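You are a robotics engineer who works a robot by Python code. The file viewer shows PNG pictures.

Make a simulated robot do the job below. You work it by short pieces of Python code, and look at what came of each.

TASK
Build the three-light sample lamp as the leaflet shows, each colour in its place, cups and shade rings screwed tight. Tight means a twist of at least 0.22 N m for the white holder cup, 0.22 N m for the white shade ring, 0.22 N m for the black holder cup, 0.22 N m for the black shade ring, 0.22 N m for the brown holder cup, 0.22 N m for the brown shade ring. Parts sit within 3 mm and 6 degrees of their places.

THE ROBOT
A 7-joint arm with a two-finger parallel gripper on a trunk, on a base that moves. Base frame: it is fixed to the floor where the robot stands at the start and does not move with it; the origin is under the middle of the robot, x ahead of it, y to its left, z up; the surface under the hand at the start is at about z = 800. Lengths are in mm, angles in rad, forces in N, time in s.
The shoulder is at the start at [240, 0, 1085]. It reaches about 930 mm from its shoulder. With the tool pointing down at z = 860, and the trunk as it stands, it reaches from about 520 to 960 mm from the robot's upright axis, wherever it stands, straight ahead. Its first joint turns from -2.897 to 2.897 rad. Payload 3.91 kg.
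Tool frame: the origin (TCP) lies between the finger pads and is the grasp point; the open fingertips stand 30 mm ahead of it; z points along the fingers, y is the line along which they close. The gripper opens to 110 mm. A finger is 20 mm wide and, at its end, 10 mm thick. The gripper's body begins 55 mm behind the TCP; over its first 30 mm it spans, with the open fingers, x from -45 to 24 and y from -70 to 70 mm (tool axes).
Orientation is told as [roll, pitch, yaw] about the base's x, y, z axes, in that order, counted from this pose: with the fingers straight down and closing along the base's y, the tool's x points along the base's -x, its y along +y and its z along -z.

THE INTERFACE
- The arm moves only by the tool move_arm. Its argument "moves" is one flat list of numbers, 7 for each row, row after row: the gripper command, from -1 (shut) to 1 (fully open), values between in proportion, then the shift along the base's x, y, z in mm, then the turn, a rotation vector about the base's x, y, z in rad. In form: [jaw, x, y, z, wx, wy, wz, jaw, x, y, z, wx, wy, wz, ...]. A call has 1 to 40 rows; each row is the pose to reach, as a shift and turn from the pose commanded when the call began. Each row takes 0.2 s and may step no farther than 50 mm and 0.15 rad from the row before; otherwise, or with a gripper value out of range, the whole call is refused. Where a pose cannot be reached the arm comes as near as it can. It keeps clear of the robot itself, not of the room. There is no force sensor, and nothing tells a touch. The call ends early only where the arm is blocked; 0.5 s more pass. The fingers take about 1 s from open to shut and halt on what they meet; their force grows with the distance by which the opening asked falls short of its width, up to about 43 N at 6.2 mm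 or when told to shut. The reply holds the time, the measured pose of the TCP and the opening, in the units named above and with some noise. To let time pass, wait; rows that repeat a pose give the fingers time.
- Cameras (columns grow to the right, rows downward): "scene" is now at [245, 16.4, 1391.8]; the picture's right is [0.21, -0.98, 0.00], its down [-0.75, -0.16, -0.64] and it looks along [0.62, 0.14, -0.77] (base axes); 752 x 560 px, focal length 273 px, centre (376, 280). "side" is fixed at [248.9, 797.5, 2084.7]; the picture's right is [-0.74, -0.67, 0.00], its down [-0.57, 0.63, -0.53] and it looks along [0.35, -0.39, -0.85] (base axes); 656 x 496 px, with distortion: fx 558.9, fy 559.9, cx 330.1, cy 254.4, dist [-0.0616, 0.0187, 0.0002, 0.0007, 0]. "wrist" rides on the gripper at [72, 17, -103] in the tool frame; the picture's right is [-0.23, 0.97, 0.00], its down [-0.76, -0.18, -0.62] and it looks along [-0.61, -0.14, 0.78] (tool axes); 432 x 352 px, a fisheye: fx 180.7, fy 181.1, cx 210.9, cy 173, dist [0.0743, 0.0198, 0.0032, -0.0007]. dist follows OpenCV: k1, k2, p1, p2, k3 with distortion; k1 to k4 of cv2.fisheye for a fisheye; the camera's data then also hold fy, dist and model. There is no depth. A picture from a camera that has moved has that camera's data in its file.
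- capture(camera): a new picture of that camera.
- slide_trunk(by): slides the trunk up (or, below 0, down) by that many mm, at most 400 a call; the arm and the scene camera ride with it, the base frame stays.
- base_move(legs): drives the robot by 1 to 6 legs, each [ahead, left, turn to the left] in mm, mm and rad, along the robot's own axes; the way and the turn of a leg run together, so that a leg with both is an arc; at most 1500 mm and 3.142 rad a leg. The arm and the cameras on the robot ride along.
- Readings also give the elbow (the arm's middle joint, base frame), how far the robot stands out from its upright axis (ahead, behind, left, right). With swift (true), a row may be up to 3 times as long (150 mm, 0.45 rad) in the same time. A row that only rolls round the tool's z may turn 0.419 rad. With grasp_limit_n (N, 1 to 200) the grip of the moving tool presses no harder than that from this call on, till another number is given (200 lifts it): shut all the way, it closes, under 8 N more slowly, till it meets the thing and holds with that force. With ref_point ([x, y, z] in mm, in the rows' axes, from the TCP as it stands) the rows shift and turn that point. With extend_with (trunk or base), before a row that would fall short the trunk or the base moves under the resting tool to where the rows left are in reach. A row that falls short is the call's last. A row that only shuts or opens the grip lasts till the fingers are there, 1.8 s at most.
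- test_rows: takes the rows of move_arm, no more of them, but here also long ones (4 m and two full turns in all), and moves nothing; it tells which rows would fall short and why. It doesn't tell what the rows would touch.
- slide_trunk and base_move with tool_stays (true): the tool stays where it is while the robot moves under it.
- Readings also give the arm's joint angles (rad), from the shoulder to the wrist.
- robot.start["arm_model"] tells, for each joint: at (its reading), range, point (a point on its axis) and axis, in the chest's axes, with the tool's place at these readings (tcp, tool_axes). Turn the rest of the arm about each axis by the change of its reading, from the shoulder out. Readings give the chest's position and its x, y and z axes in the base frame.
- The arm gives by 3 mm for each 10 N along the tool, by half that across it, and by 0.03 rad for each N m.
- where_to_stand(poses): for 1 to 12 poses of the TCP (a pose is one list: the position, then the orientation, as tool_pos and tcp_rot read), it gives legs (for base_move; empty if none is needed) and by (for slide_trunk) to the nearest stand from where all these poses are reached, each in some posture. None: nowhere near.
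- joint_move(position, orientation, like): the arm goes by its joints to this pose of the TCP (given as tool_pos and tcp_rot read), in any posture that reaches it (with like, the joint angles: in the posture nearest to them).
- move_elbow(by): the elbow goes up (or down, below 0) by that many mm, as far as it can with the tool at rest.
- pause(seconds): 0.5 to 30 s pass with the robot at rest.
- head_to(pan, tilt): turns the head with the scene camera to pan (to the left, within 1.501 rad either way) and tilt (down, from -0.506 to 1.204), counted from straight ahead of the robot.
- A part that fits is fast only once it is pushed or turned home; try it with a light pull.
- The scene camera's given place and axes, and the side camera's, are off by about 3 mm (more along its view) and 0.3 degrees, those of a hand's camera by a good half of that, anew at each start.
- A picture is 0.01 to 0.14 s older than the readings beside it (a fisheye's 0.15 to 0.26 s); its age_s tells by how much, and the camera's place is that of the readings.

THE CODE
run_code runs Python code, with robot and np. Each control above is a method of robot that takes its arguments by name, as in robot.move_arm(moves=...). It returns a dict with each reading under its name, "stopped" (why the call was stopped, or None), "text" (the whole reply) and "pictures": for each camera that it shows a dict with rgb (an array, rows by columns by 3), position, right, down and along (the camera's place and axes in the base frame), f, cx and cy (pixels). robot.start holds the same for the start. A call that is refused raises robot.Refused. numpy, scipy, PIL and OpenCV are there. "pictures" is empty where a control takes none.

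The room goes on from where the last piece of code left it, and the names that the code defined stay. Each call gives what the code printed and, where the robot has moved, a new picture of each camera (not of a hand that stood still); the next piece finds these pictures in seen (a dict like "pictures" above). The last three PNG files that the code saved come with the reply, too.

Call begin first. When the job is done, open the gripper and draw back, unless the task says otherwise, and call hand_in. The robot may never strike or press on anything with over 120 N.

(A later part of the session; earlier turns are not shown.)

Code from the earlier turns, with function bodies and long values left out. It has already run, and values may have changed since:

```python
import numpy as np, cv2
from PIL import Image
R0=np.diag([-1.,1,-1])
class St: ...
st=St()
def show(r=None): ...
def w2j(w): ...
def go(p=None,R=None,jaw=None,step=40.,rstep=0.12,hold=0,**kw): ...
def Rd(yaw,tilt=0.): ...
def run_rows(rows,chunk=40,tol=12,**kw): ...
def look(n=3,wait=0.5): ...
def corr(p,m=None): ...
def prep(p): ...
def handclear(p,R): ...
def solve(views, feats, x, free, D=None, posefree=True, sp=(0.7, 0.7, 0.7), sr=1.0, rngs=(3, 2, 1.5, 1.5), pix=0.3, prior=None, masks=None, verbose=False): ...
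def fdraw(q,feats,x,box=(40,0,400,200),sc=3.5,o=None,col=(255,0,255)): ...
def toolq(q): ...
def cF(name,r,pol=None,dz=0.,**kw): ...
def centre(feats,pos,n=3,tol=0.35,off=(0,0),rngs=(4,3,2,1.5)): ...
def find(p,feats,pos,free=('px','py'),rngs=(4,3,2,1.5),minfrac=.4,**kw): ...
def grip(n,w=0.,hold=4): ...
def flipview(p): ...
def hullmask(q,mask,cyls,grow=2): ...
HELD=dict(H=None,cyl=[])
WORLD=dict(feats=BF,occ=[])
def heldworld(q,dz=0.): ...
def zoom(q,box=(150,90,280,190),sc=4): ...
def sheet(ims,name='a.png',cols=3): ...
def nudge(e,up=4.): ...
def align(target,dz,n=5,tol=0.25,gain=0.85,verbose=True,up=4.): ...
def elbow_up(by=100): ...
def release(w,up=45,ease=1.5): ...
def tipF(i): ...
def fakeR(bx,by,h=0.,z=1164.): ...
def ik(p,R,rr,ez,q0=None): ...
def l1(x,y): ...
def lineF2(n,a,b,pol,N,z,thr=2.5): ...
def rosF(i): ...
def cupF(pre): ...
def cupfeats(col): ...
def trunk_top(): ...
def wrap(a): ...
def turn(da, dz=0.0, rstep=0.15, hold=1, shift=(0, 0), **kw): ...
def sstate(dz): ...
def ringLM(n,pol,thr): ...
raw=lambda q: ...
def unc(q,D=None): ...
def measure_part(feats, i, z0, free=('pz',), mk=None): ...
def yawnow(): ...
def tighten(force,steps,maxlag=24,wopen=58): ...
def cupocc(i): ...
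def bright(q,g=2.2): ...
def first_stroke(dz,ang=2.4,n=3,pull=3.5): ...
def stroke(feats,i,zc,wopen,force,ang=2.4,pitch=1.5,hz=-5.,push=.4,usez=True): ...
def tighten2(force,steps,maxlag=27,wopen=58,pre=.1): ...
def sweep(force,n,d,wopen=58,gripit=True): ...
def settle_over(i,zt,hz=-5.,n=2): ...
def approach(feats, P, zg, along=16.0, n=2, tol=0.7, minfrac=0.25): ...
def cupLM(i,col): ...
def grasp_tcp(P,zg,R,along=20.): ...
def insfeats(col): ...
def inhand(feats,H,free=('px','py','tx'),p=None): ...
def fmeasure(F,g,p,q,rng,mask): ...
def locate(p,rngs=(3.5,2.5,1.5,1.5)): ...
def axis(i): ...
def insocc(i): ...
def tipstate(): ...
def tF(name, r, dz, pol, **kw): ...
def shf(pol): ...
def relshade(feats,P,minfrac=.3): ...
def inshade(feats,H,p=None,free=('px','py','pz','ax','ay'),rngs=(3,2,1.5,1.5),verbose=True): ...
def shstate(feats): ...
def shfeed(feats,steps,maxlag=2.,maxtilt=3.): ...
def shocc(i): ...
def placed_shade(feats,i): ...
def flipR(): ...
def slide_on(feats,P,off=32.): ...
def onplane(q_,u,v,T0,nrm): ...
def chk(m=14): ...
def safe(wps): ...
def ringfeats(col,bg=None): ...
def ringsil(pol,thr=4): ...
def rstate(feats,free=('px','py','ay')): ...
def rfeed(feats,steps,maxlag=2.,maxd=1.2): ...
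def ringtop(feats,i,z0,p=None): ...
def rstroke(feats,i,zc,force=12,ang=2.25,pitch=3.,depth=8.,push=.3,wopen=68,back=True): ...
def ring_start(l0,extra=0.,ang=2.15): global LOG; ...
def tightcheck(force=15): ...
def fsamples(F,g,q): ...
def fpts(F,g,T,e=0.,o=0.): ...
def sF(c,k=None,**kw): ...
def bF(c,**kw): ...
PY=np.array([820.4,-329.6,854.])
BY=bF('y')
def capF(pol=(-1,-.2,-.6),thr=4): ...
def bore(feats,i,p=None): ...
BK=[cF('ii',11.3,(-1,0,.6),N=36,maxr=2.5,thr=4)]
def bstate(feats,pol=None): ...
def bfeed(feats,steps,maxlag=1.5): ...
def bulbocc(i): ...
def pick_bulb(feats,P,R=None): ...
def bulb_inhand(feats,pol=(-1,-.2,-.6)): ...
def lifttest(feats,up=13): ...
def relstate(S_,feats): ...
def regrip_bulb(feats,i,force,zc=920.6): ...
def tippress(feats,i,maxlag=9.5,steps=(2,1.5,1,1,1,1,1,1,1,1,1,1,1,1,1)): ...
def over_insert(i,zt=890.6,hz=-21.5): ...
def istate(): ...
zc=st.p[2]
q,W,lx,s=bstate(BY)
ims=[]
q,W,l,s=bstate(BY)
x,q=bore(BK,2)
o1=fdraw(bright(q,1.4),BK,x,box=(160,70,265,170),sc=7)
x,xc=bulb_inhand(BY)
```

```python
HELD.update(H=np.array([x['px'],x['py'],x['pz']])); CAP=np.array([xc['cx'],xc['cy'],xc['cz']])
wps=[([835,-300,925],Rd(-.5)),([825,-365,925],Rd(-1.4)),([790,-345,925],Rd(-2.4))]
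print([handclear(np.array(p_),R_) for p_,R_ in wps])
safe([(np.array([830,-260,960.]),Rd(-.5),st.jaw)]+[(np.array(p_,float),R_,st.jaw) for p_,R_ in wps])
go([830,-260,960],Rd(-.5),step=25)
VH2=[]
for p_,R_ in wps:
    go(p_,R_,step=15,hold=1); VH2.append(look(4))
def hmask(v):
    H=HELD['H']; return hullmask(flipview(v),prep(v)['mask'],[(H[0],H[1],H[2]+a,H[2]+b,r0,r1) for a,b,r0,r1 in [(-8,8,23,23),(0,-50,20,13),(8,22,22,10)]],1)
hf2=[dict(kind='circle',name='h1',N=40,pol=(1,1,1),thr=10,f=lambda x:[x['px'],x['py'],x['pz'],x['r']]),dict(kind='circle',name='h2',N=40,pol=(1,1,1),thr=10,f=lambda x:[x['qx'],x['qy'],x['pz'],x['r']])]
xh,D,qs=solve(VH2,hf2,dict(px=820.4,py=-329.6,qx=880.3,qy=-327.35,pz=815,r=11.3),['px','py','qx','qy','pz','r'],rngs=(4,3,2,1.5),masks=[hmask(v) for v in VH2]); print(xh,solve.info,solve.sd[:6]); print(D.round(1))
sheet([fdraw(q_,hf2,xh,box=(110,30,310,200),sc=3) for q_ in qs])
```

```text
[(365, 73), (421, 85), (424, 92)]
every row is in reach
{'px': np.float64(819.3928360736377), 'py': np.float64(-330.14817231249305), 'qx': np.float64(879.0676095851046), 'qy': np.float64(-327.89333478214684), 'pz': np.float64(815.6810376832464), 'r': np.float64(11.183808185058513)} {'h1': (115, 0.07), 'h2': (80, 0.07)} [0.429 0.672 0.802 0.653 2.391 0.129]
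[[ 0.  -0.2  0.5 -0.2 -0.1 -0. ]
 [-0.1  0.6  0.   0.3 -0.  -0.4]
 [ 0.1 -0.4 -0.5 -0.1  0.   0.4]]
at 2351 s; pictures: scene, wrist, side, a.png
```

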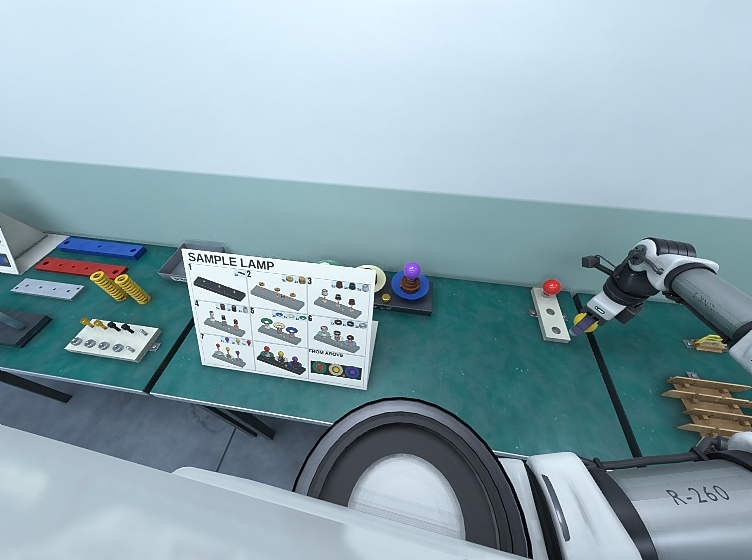

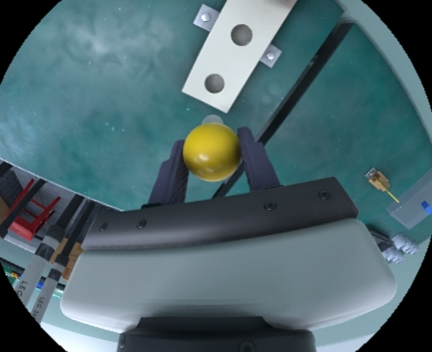

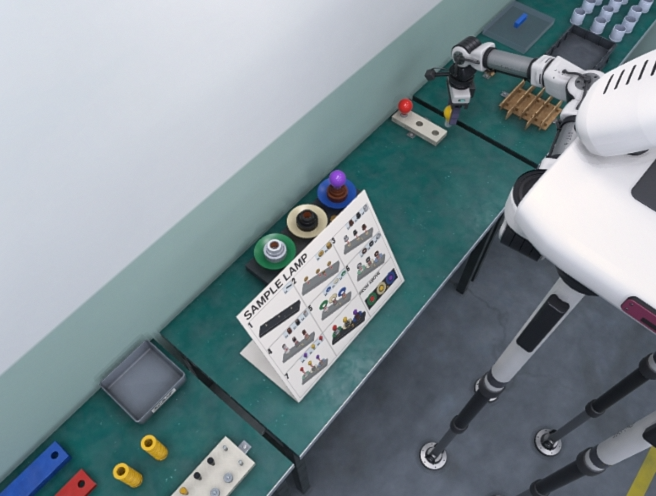

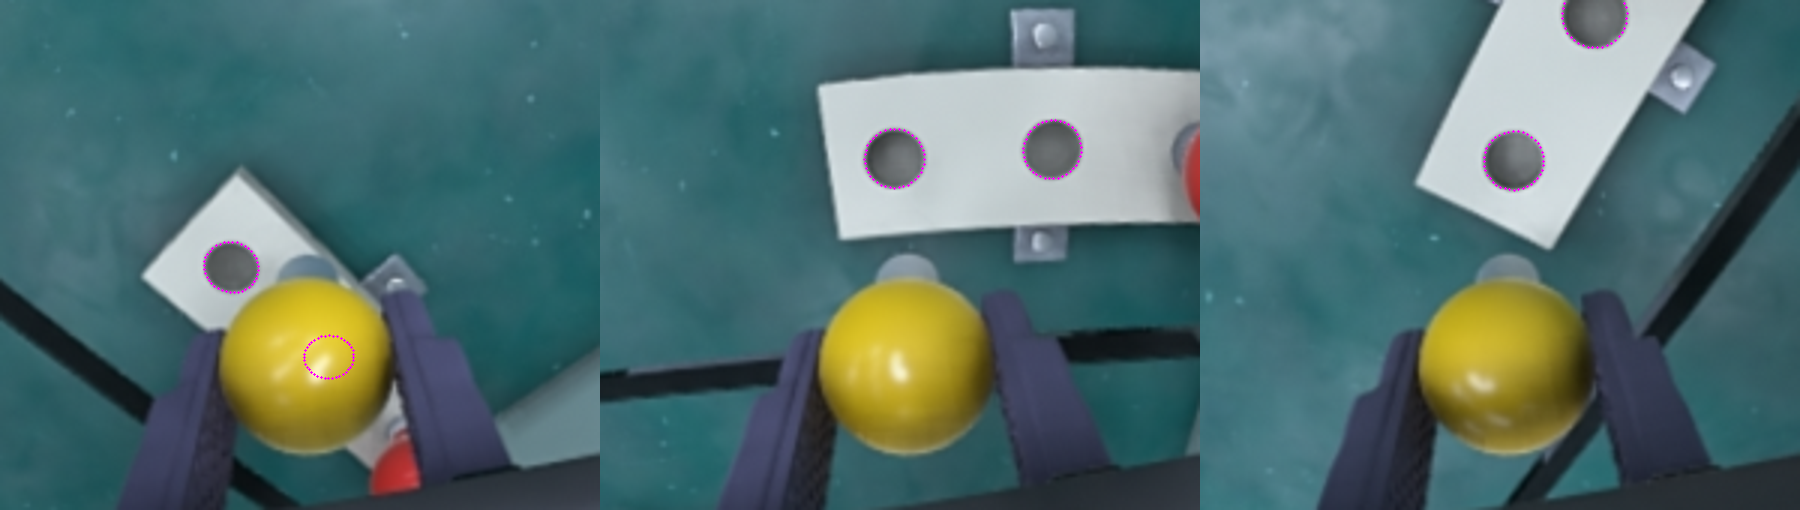

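```python
HF=[dict(kind='circle',name='h1',N=40,pol=(1,1,1),thr=10,f=lambda x:[x['px'],x['py'],x['pz'],11.25])]
def hole_rel(P):
    p=look(3); x,_,qs=solve([p],HF,dict(px=P[0],py=P[1],pz=815.),['px','py'],posefree=False,rngs=(3,2,1.5,1.5),masks=[hmask(p)])
    tp,tR=toolq(qs[0]); c=tp+tR@(R0@CAP); e=np.array([x['px'],x['py']])-c[:2]
    print('hole',np.round([x['px'],x['py']],2),'cap',np.round(c,2),'e',np.round(e,2),solve.info); return e,c,qs[0],x
def park(P,feats,R):
    d=R@(R0@CAP); go([P[0]-d[0],P[1]-d[1],845-d[2]],R,step=15,hold=1)
    e,c,q,x=hole_rel(P)
    go(st.p+[e[0],e[1],824-c[2]],step=8,hold=1)
    for k in range(5):
        e,c,q,x=hole_rel(P)
        if np.linalg.norm(e)<.3 or k==4: break
        nudge(e*.85,3)
    ims=[fdraw(q,HF,x,box=(170,85,255,150),sc=6)]; l0=c[2]-d[2]-st.p[2]
    for dz in(c[2]-817.5,2,2,2,3,2,1.5,1,1,1,1):
        go(st.p+[0,0,-dz],step=3,hold=1); p=look(); tp,tR=toolq(corr(p)); tp[2]=(tp[2]*3+p['tp'][2])/4; H=HELD['H']
        xg,_,_=solve([flipview(p)],feats,dict(px=H[0],py=H[1],pz=H[2],R=22.),['py','pz'],posefree=False,rngs=(2.5,1.5,1.5))
        gz=(tp+tR@(R0@H))[2]; lag=tp[2]-st.p[2]
        print('globe z %.1f'%gz,'lag %.1f'%(lag-l0),'slip %.1f'%(xg['pz']-H[2])); ims.append(zoom(p,(170,85,255,150),6))
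        if lag-l0>2.2 or abs(xg['pz']-H[2])>1.5: print('resistance'); break
    sheet([ims[0]]+ims[1:][:2]+ims[3:][-3:]); return gz
go([820,-330,935],Rd(-.5),step=15)
gz=park(np.array([819.6,-330.]),BY,Rd(-.5))
```

```text
hole [ 821.61 -330.2 ] cap [ 819.56 -329.82  843.79] e [ 2.05 -0.37] {'h1': (18, 0.05)}
hole [ 819.6 -330. ] cap [ 819.73 -329.35  824.43] e [-0.13 -0.65] {}
hole [ 820.3  -330.51] cap [ 820.26 -331.19  823.75] e [0.05 0.68] {}
hole [ 820.56 -331.11] cap [ 820.42 -330.43  824.91] e [ 0.15 -0.68] {}
hole [ 820.07 -330.77] cap [ 820.09 -330.71  826.  ] e [-0.03 -0.06] {'h1': (6, 0.07)}
globe z 865.6 lag -1.0 slip 0.2
globe z 863.3 lag -1.3 slip 0.2
globe z 861.0 lag -1.6 slip 0.2
globe z 859.6 lag -1.0 slip 0.3
globe z 856.3 lag -1.3 slip 0.2
globe z 854.7 lag -0.9 slip 0.3
globe z 853.4 lag -0.7 slip 0.2
globe z 853.4 lag 0.3 slip 0.2
globe z 853.3 lag 1.2 slip 0.3
globe z 853.3 lag 2.2 slip 0.3
globe z 852.7 lag 2.6 slip 0.3
resistance
at 2374 s; pictures: scene, wrist, side, a.png
```

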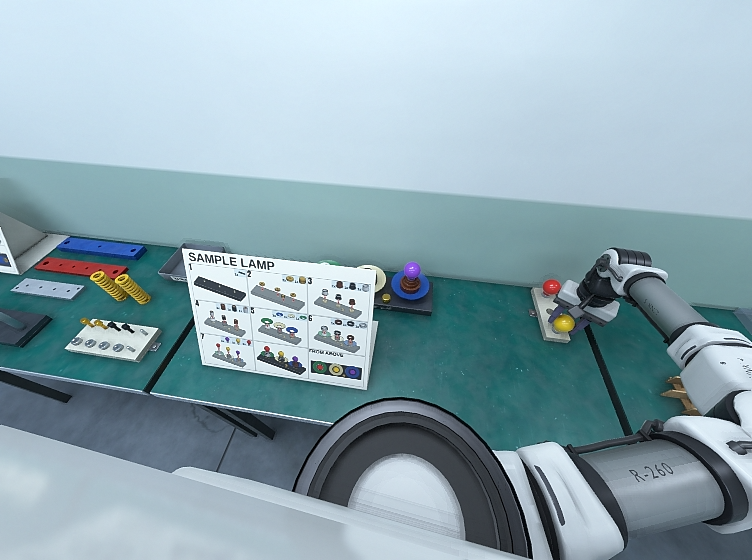

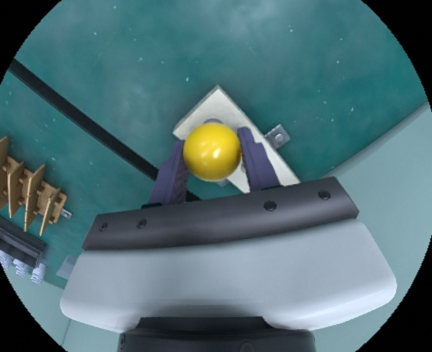

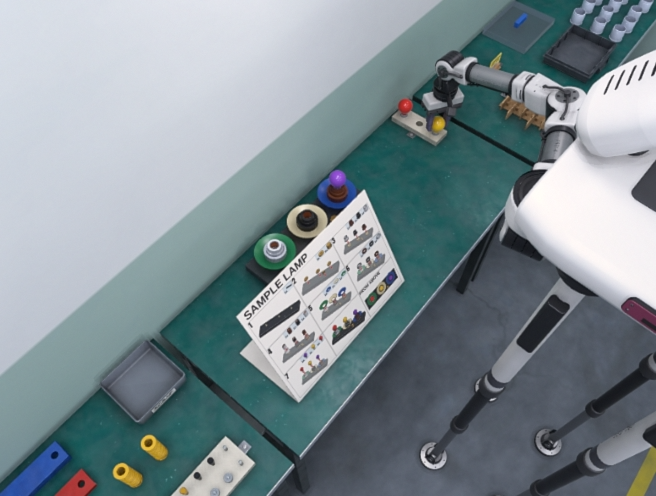

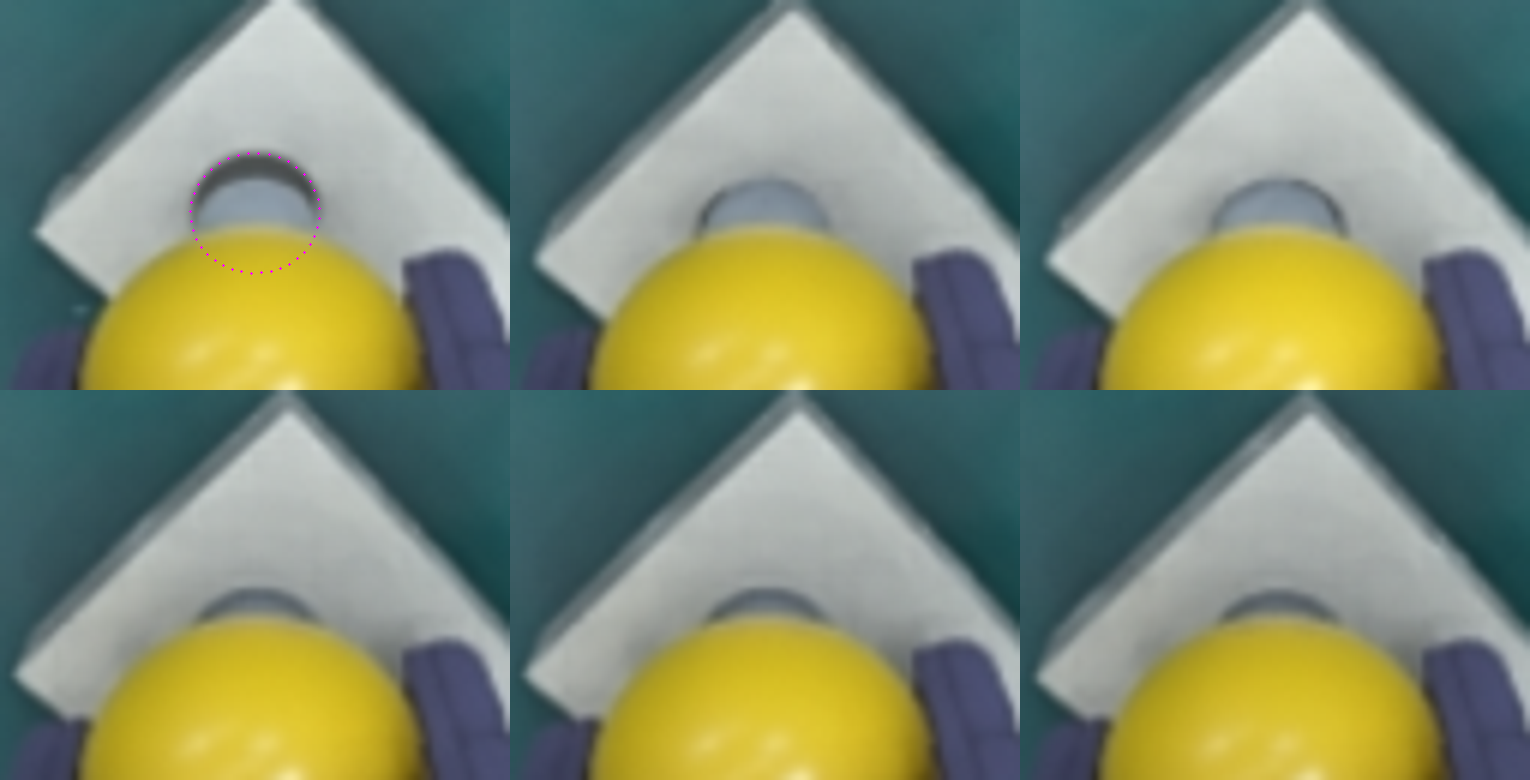

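```python
go(st.p+[0,0,3.3],step=3,hold=1)
run_rows([(st.p,st.R,w2j(62))]*3); HELD['H']=None
go(st.p+[0,0,55],step=12,hold=1)
P,x,q=find(look(),BY,PY); print(P)
go([830,-200,1000],Rd(-.2),step=30); go([865,40,1005],Rd(0),step=35,jaw=w2j(52)); elbow_up(80)
a=axis(2); go([a[0]+1.5,a[1],1005],step=30,hold=1); chk()
go([a[0]+1.5,a[1],935],step=15,hold=1); chk()
over_insert(2)
def istate(pol=(-1,0,.6)):
    p=look(); q=locate(p); tp,tR=toolq(q); W=heldworld(q,0)
    x,_,_=solve([flipview(p)],[cF('ii',11.,pol,N=30,maxr=2.5,thr=3)],dict(px=0,py=.3,pz=HELD['H'][2],dr=0.),['px','py'],posefree=False,rngs=(2.5,1.5,1.5))
    print('top',np.round(W,2),'lag',np.round(tp-st.p,1),'in hand %.2f %.2f'%(x['px'],x['py']),'w',p['w']); return q,W,tp-st.p
grip(30,hold=3); q,W0,l0=istate(); zc=st.p[2]
for push in(2,3.5,5,6.5):
    go([st.p[0],st.p[1],zc-push],step=2,hold=1,tol=20); q,W,l=istate()
go([st.p[0],st.p[1],zc],step=3,hold=1,tol=20); q,W,l=istate(); z1=W[2]
go([st.p[0],st.p[1],zc+1.3],step=1,hold=1); q,W,l=istate()
go([st.p[0],st.p[1],zc+2.5],step=1,hold=1); q,W,l=istate(); print('rose',W[2]-z1)
go([st.p[0],st.p[1],zc],step=2,hold=1)
```

```text
[ 820.762 -331.653  854.   ]
elbow [591.4, -157.2, 1344.4] None
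{'upper': 233, 'fore': 122, 'hand': (44, 29), 'elbwall': 230}
{'upper': 216, 'fore': 75, 'hand': (40, 30), 'elbwall': 220}
e [  0.991  -0.502 -23.913]
e [-0.016  0.327  0.358]
top [867.04 200.17 891.35] lag [-1.8  0.6  1.8] in hand -2.43 0.53 w 34.4
top [867.05 200.24 891.37] lag [-1.8  0.7  3.8] in hand -2.44 0.52 w 34.4
top [867.04 200.25 891.4 ] lag [-1.8  0.7  5.3] in hand -2.45 0.51 w 34.4
top [867.03 200.24 891.35] lag [-1.8  0.7  6.8] in hand -2.40 0.51 w 34.4
top [867.06 200.23 891.17] lag [-1.8  0.7  8.1] in hand -2.34 0.49 w 34.4
top [867.01 200.15 891.21] lag [-1.9  0.5  1.6] in hand -2.21 0.49 w 34.3
top [867.06 200.22 891.25] lag [-1.8  0.6  0.4] in hand -2.23 0.48 w 34.3
top [867.08 200.26 891.24] lag [-1.8  0.7 -0.8] in hand -2.30 0.51 w 34.3
rose 0.03387098354846785
at 2399 s; pictures: scene, wrist, side
```

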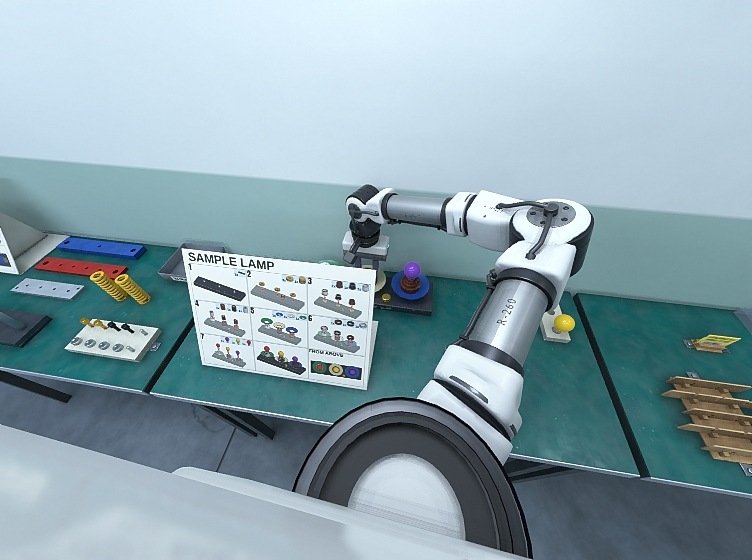

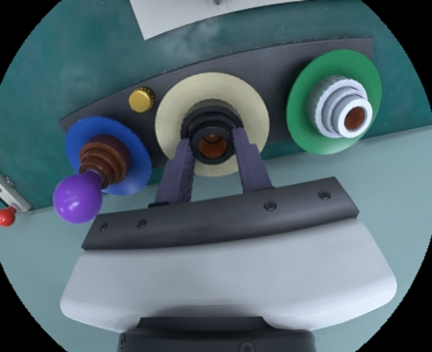

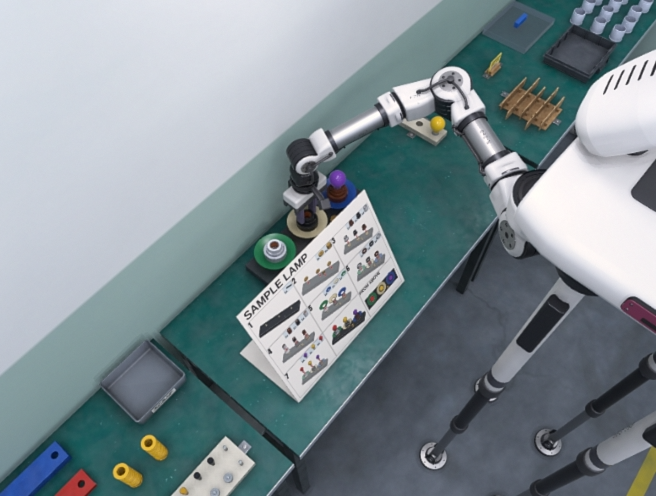

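```python
q0,W0,l0=istate((1,0,0)) if False else istate()
z0=st.p[2]
go(st.p+[0,0,2.5],step=1.5,hold=1); q1,W1,l1=istate()
go(st.p+[0,0,1.5],step=1.5,hold=1); q2,W2,l2=istate()
go([st.p[0],st.p[1],z0],step=2,hold=1); q3,W3,l3=istate()
sheet([zoom(bright(q_,1.5),(160,80,265,190),5) for q_ in(q0,q1,q2,q3)],'b.png')
```

```text
top [867.05 200.14 891.19] lag [-1.8  0.6  1.6] in hand -2.18 0.47 w 34.3
top [866.99 200.21 891.2 ] lag [-1.9  0.7 -0.9] in hand -2.17 0.47 w 34.3
top [866.99 200.26 891.27] lag [-1.9  0.7 -2.3] in hand -2.29 0.51 w 34.3
top [866.97 200.26 891.23] lag [-1.9  0.8  1.6] in hand -2.35 0.52 w 34.3
at 2403 s; pictures: scene, wrist, side, b.png
```

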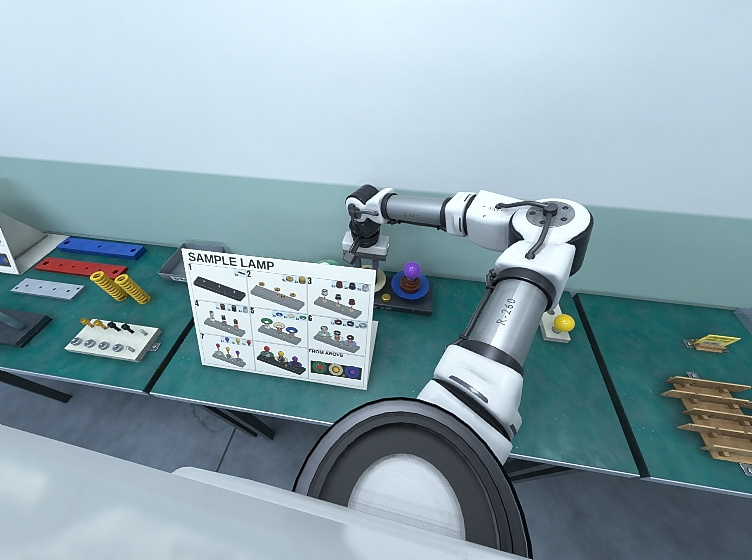

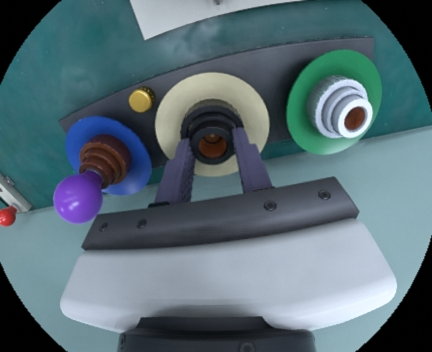

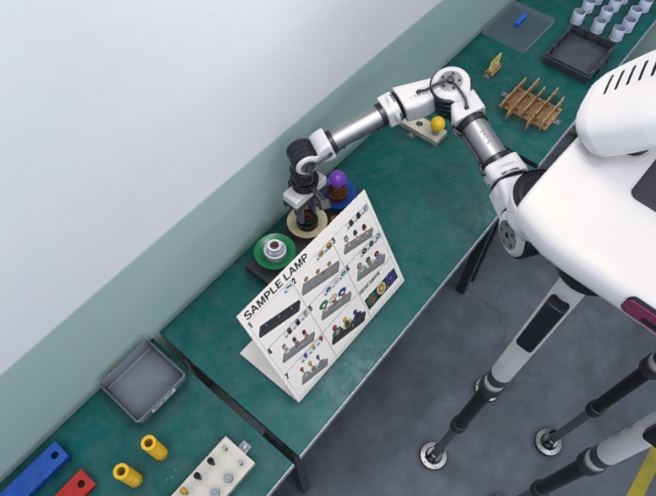

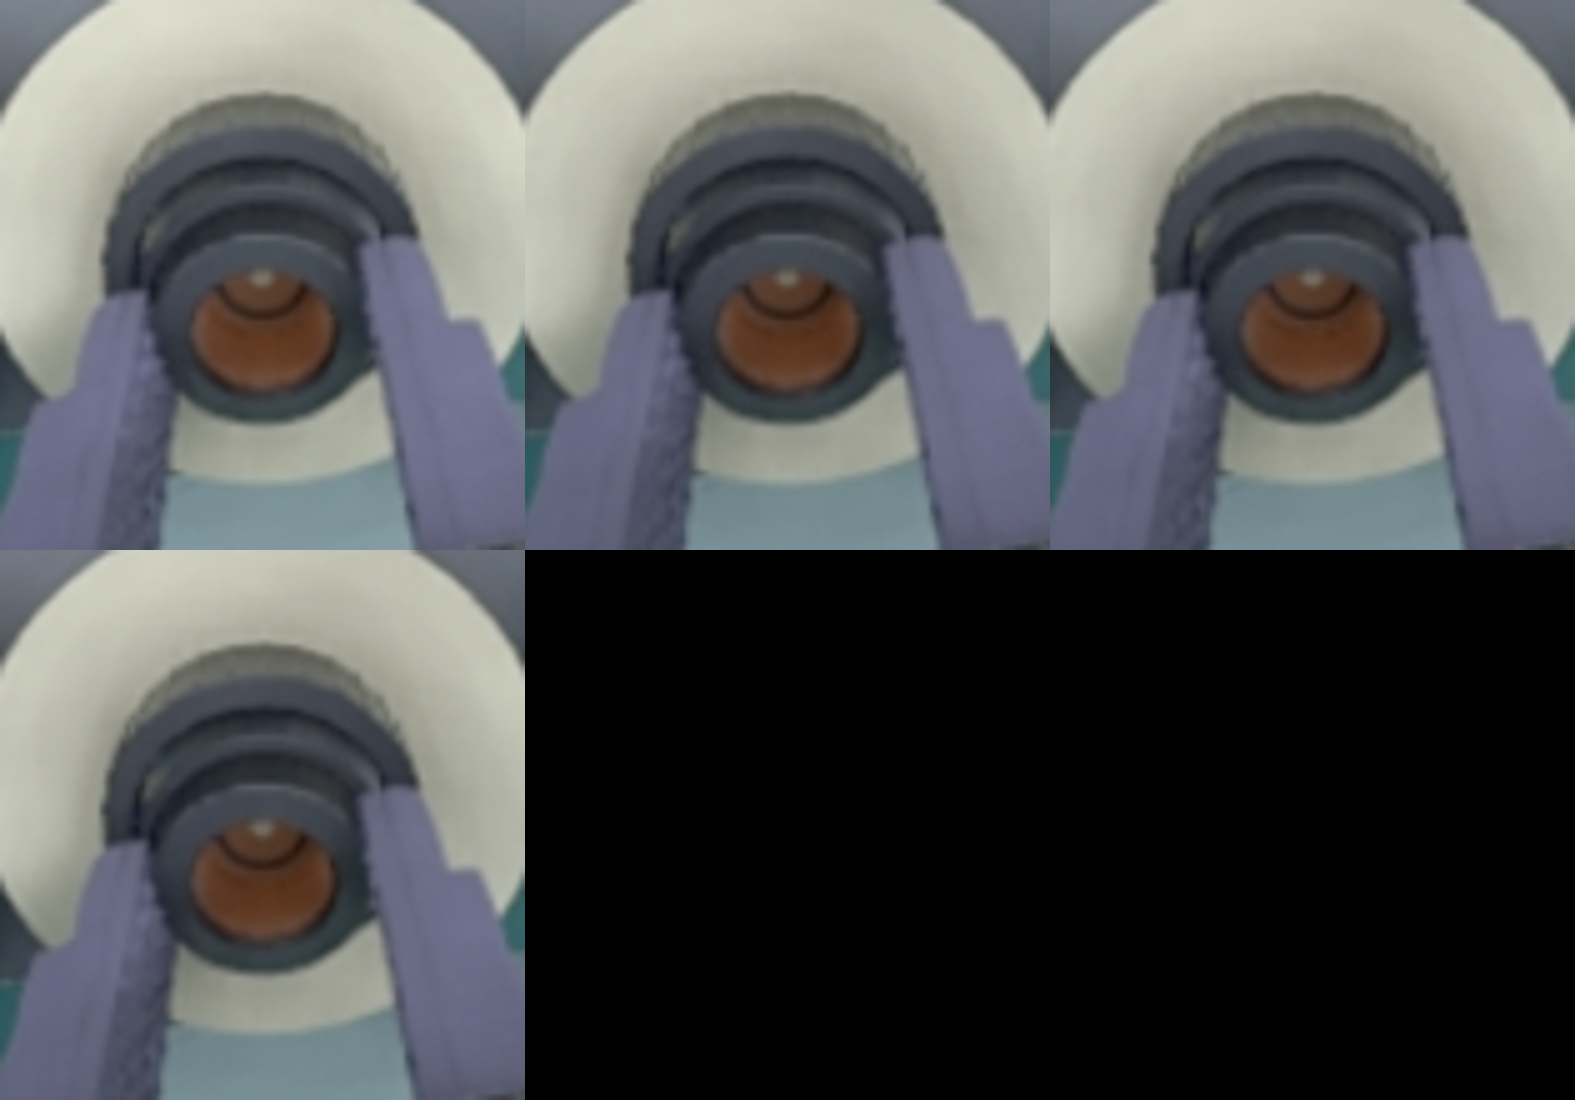

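```python
run_rows([(st.p,st.R,w2j(56))]*4); HELD['H']=None
x,qa=bore(BK,2)
go(st.p+[0,0,25],step=8,hold=1); x,qb=bore(BK,2)
go(st.p+[0,0,25],step=10,hold=1); x,qc=bore(BK,2)
sheet([zoom(bright(q_,1.5),(160,60,265,170),5) for q_ in(qa,qb,qc)],'b.png')
print(BK)
```

```text
{'px': 865.1, 'py': 200.48, 'pz': 890.5, 'dr': 0.4} {'ii': (34, 0.13)} [0.078 0.072 0.052] axis [866.483 199.68 ]
{'px': 865.49, 'py': 200.28, 'pz': 890.5, 'dr': 0.47} {'ii': (35, 0.15)} [0.087 0.082 0.06 ] axis [866.483 199.68 ]
{'px': 865.55, 'py': 200.35, 'pz': 890.5, 'dr': 0.53} {'ii': (36, 0.09)} [0.095 0.092 0.067] axis [866.483 199.68 ]
[{'kind': 'circle', 'name': 'ii', 'pol': (-1, 0, 0.6), 'f': <function cF.<locals>.<lambda> at 0x7fc4e5e5eca0>, 'N': 36, 'maxr': 2.5, 'thr': 4}]
at 2408 s; pictures: scene, wrist, side, b.png
```

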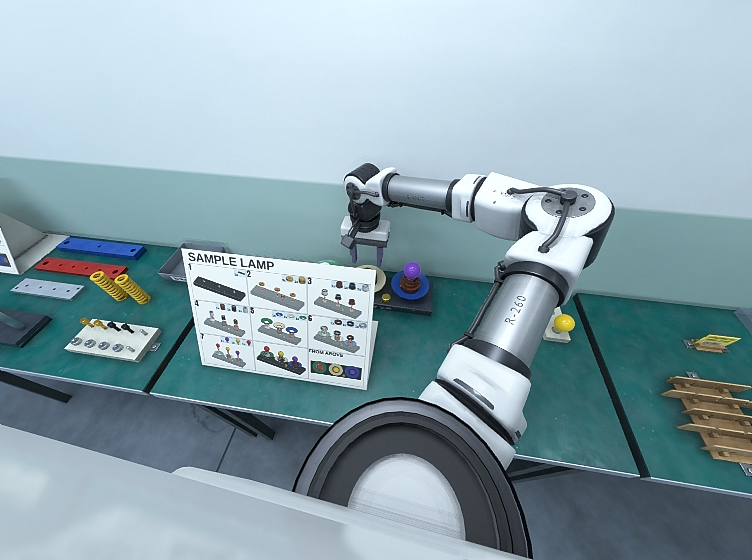

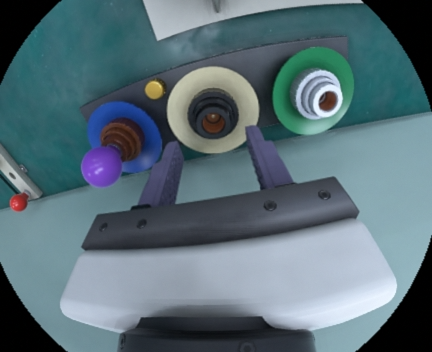

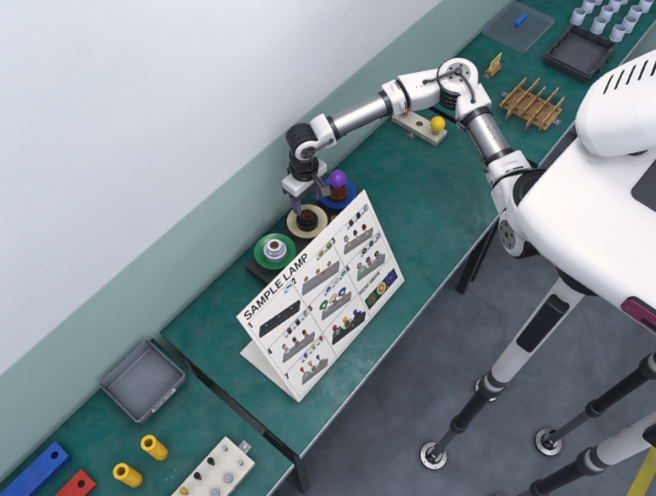

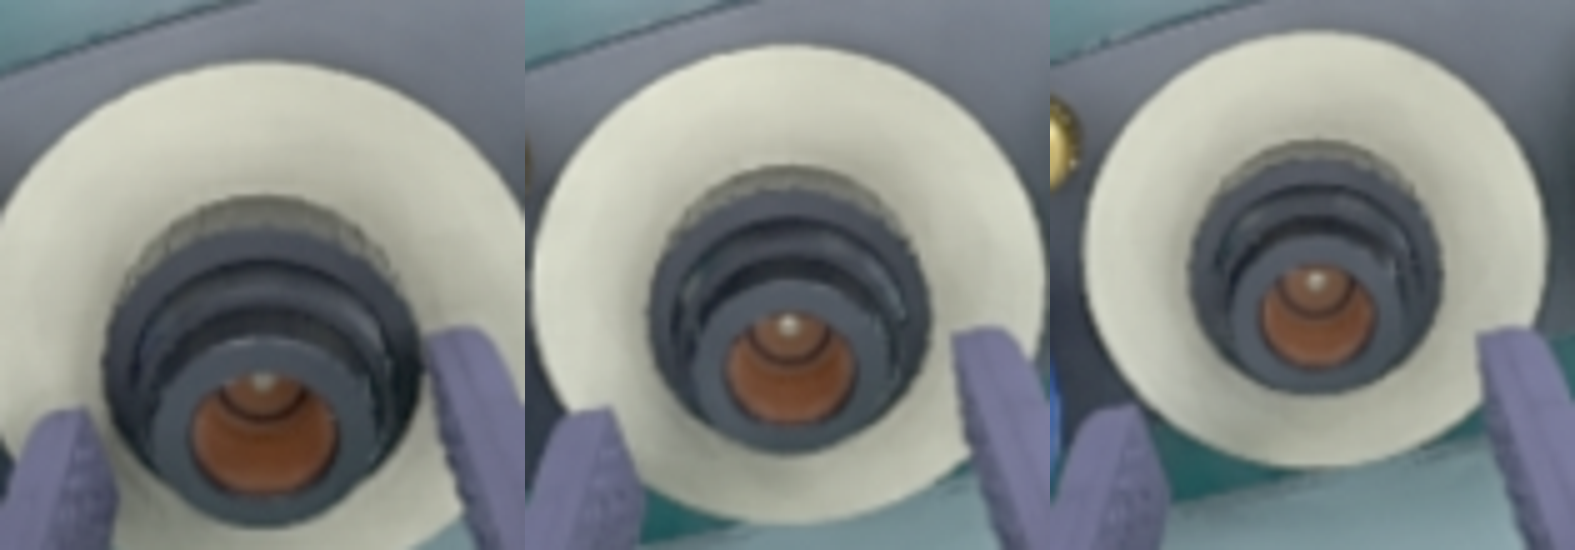

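```python
HELD.update(H=None,cyl=[(-8,8,24,24),(0,-56,22,12),(8,22,22,10)])
Ry5=Rd(-.5)
wps=[(np.array([st.p[0],st.p[1],1020.]),Rd(0),w2j(64)),(np.array([850,-60,1020.]),Rd(-.25),w2j(64)),(np.array([820.5,-330,1000.]),Ry5,w2j(64)),(np.array([820.5,-330,940.]),Ry5,w2j(64)),(np.array([820.5,-330,869.]),Ry5,w2j(64))]
safe(wps)
for p,R,j in wps[:4]:
    go(p,R,j,step=30,hold=1); chk()
show()
P,x,q=find(look(),BY,PY); print(P,solve.info)
Image.fromarray(fdraw(q,BY,x,box=(150,60,280,190),sc=6)).save('a.png')
```

```text
every row is in reach
{'upper': 236, 'fore': 132, 'hand': (51, 32), 'elbwall': 233}
{'upper': 302, 'fore': 229, 'hand': (151, 57), 'elbwall': 369}
{'upper': 303, 'fore': 426, 'hand': (393, 90), 'elbwall': 446}
{'upper': 306, 'fore': 415, 'hand': (396, 89), 'elbwall': 442}
t 2414.8 pos [820.1, -331.3, 939.9] rot [0.001, 0.0, -0.498] w 64.1 q [1.353, 1.721, -1.817, 1.374, -1.37, 1.361, -2.686] elb [465.8, -280.4, 1212.9] stop None
[ 819.541 -330.594  854.   ] {'y': (48, 0.06)}
at 2415 s; pictures: scene, wrist, side, a.png
```

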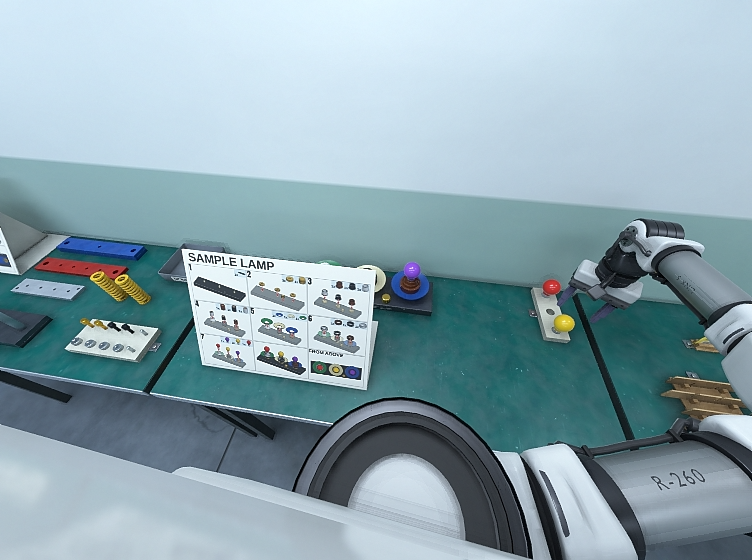

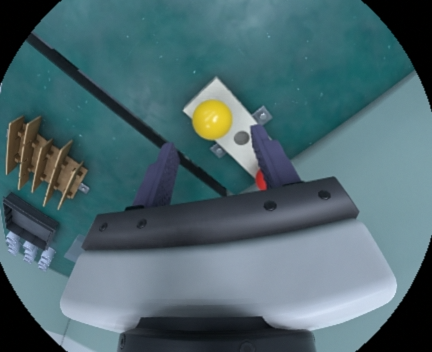

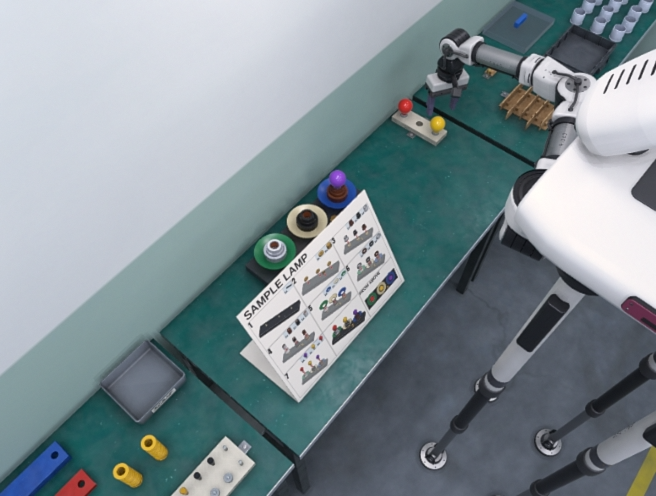

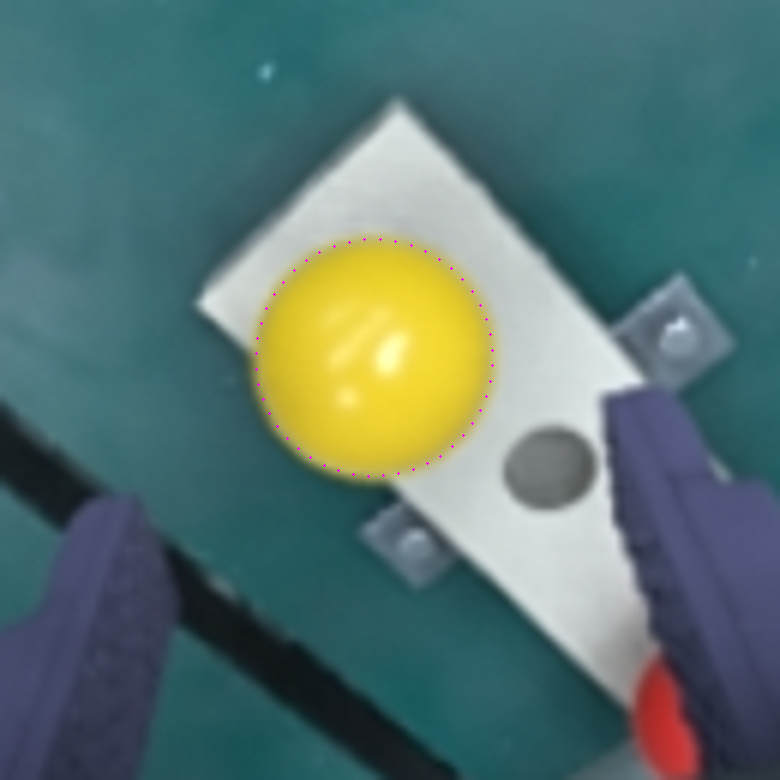

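```python
def pick_bulb2(feats,P):
    go([P[0],P[1],902],step=12,hold=1)
    P,x,q=centre(feats,P,n=2,tol=.5,off=tuple((st.R@(R0@np.array([0,.25,0])))[:2]))
    go([st.p[0],st.p[1],869.5],step=10,hold=1); chk()
    P,x,q=approach(feats,P,854,along=15.5,n=1,tol=.9)
    grip(8,hold=4); show()
    go(st.p+[0,0,20],step=4); go(st.p+[0,0,60],step=15,hold=1)
pick_bulb2(BY,P)
x,xc=bulb_inhand(BY)
```

```text
part [ 819.065 -331.322  854.   ] tip [ 816.923 -331.495  871.27 ] err [  2.141   0.173 -17.27 ] {'y': (48, 0.11)}
part [ 820.54  -330.585  854.   ] tip [ 820.036 -330.093  872.251] err [  0.504  -0.493 -18.251] {'y': (48, 0.15)}
part [ 820.098 -330.511  854.   ] tip [ 821.    -331.072  870.412] err [ -0.902   0.561 -16.412] {'y': (48, 0.07)}
{'upper': 306, 'fore': 406, 'hand': (397, 88), 'elbwall': 433}
part [ 819.15  -330.848  854.   ] e [-0.647  0.087  1.677] {'y': (48, 0.09)}
part [ 819.062 -332.477  854.   ] e [ 0.113 -0.16  -0.592] {'y': (48, 0.17)}
t 2424.5 pos [820.1, -331.8, 870.2] rot [0.001, 0.0, -0.498] w 42.8 q [1.328, 1.623, -1.887, 1.337, -1.44, 1.276, -2.688] elb [476.0, -282.6, 1172.2] stop None
{'px': np.float64(0.6020890521919713), 'py': np.float64(-0.05611686114127955), 'pz': np.float64(-17.044861909722346), 'R': 22.0} {'y': (27, 0.09)}
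{'cx': np.float64(-3.479223955568404), 'cy': np.float64(0.8276891857064957), 'cz': np.float64(-66.14486190972235), 'cr': 10.7} {'cap': (10, 0.42)} [0.256 0.869]
at 2428 s; pictures: scene, wrist, side, a.png
```

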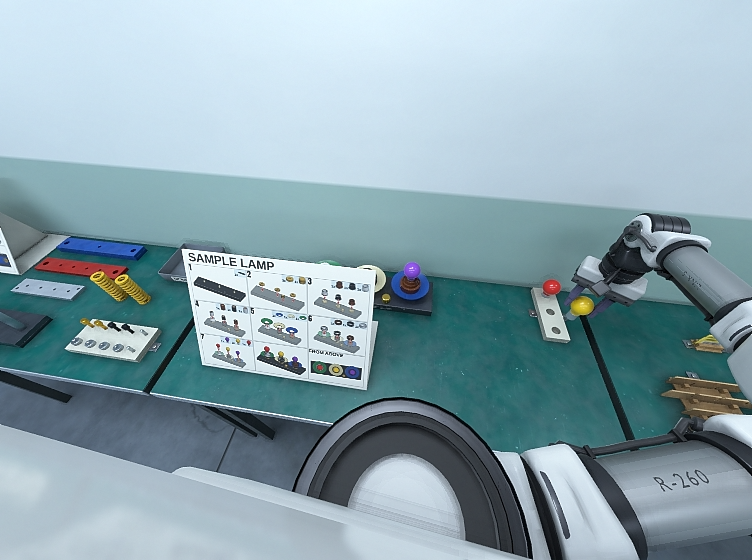

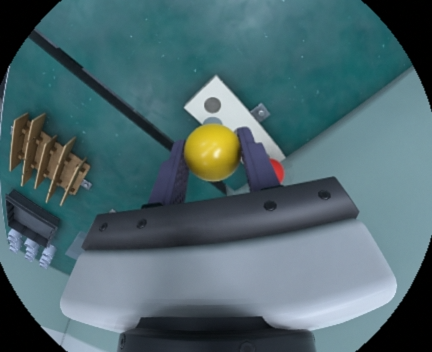

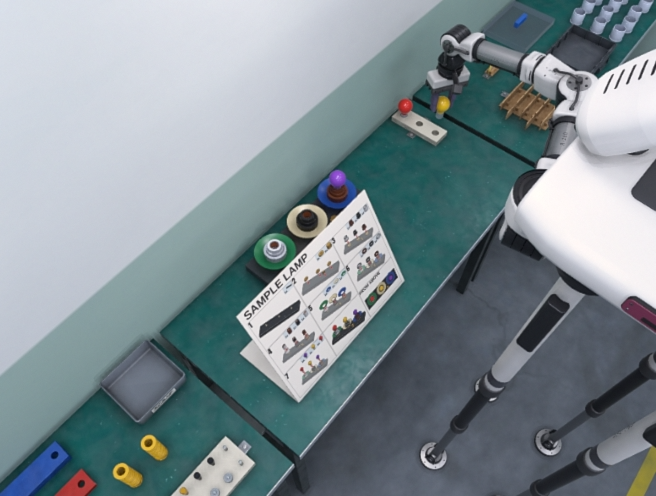

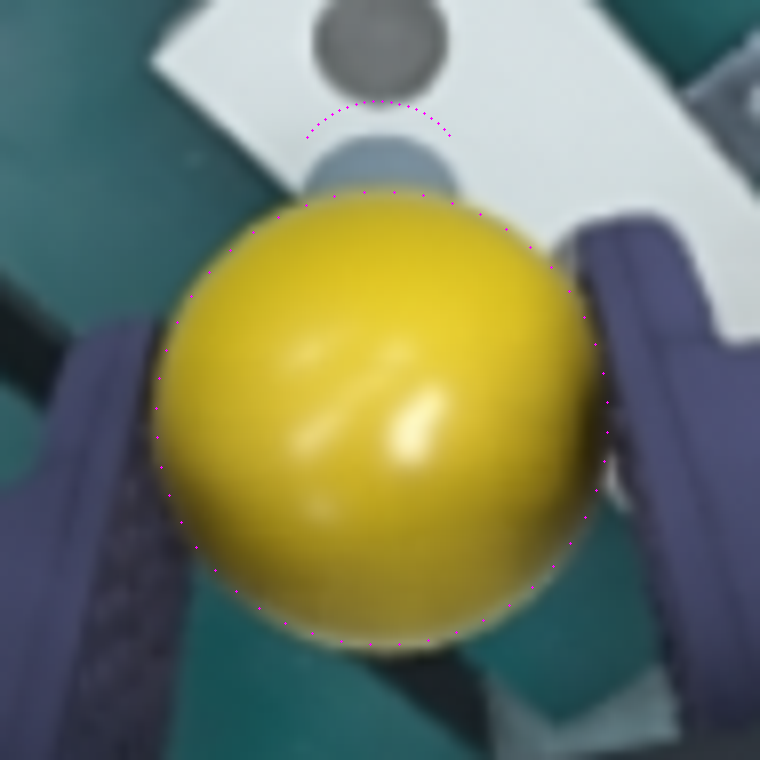

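```python
go([820,-330,1000],step=20); go([850,-170,1045],Rd(-.25),step=25,hold=1); chk()
x,xc=bulb_inhand(BY)
```

```text
{'upper': 305, 'fore': 325, 'hand': (261, 62), 'elbwall': 409}
{'px': np.float64(0.4103246792795503), 'py': np.float64(0.1883821818336489), 'pz': np.float64(-16.81359409139501), 'R': 22.0} {'y': (27, 0.04)}
{'cx': np.float64(0.6134845448136946), 'cy': np.float64(0.2914913648822537), 'cz': np.float64(-65.91359409139501), 'cr': 10.7} {'cap': (20, 0.05)} [0.09  0.134]
at 2431 s; pictures: scene, wrist, side, a.png
```

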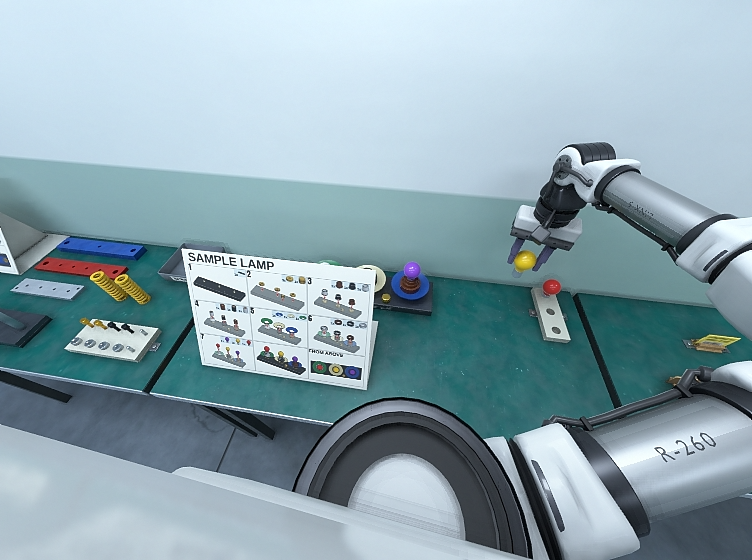

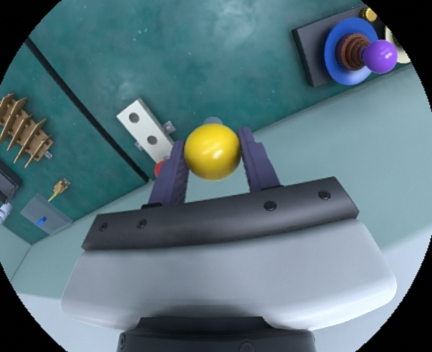

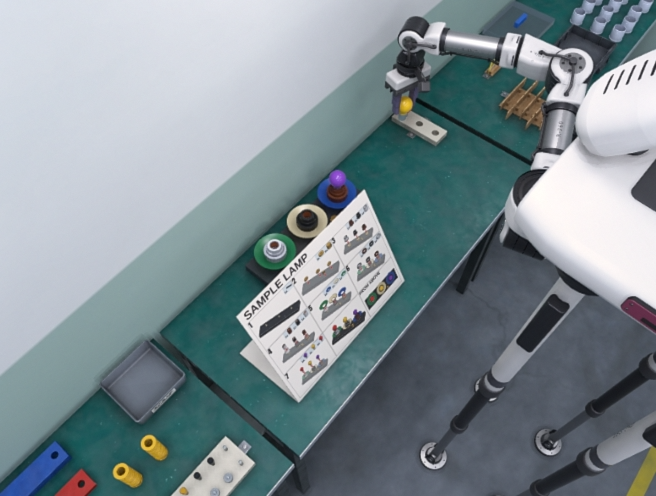

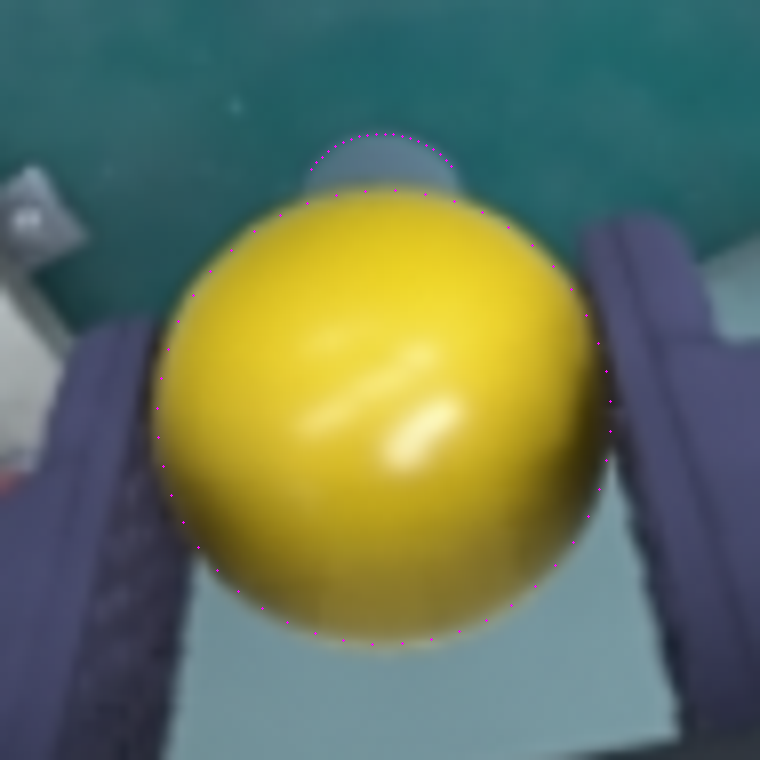

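```python
HELD['H']=np.array([xc['cx'],xc['cy'],x['pz']]); CAP=np.array([xc['cx'],xc['cy'],xc['cz']])
a=axis(2)
wps=[(np.array([866,40,1045.]),Rd(0),st.jaw),(np.array([a[0],a[1],1045.]),Rd(0),st.jaw),(np.array([a[0],a[1],980.]),Rd(0),st.jaw),(np.array([a[0],a[1],935.]),Rd(0),st.jaw)]
safe(wps)
for p,R,j in wps[:3]:
    go(p,R,j,step=25,hold=1); chk()
q,W,e=align(a[:2],-50,n=1,tol=.8,up=0)
go(st.p+[0,0,894-W[2]],step=8,hold=1)
q,W,e=align(a[:2],-50,n=4,tol=.35,up=3); show()
sheet([zoom(bright(q,1.4),(160,80,265,190),7)])
```

```text
every row is in reach
{'upper': 291, 'fore': 191, 'hand': (95, 37), 'elbwall': 311}
{'upper': 237, 'fore': 147, 'hand': (69, 32), 'elbwall': 233}
{'upper': 224, 'fore': 101, 'hand': (40, 30), 'elbwall': 225}
 held [864.582 199.355 913.841] err [1.901 0.325] rpy [-1.8  1.6 -2.7] sd [0.219 0.236 0.18 ] {'foot': (32, 0.12), 'footR': (10, 0.12), 'knob': (24, 0.29), 'front': (50, 0.1), 'sgreen': (30, 0.32), 'scream': (26, 0.18), 'sblue': (29, 0.38)}
 held [865.433 200.445 913.669] err [ 1.05  -0.765] rpy [-1.4  2.5 -2.5] sd [0.218 0.234 0.187] 
 held [866.802 201.034 894.515] err [-0.319 -1.354] rpy [-0.9  2.5 -2.2] sd [0.2   0.22  0.176] {'foot': (30, 0.12), 'footR': (9, 0.08), 'knob': (24, 0.32), 'front': (57, 0.14), 'sgreen': (29, 0.36), 'scream': (25, 0.15), 'sblue': (30, 0.42)}
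 held [867.055 199.445 894.313] err [-0.572  0.235] rpy [-1.3  0.6 -2.8] sd [0.2   0.219 0.17 ] 
 held [866.099 199.692 894.114] err [ 0.384 -0.012] rpy [-1.7  2.4 -3. ] sd [0.198 0.215 0.163] 
 held [866.777 199.569 893.743] err [-0.294  0.111] rpy [-1.   2.2 -2.5] sd [0.199 0.214 0.163] 
t 2444.1 pos [867.6, 197.9, 960.1] rot [0.0, 0.001, -0.005] w 42.8 q [0.559, 1.772, -1.749, 1.731, -1.396, 1.368, -2.026] elb [680.7, -104.5, 1231.2] stop None
at 2444 s; pictures: scene, wrist, side, a.png
```

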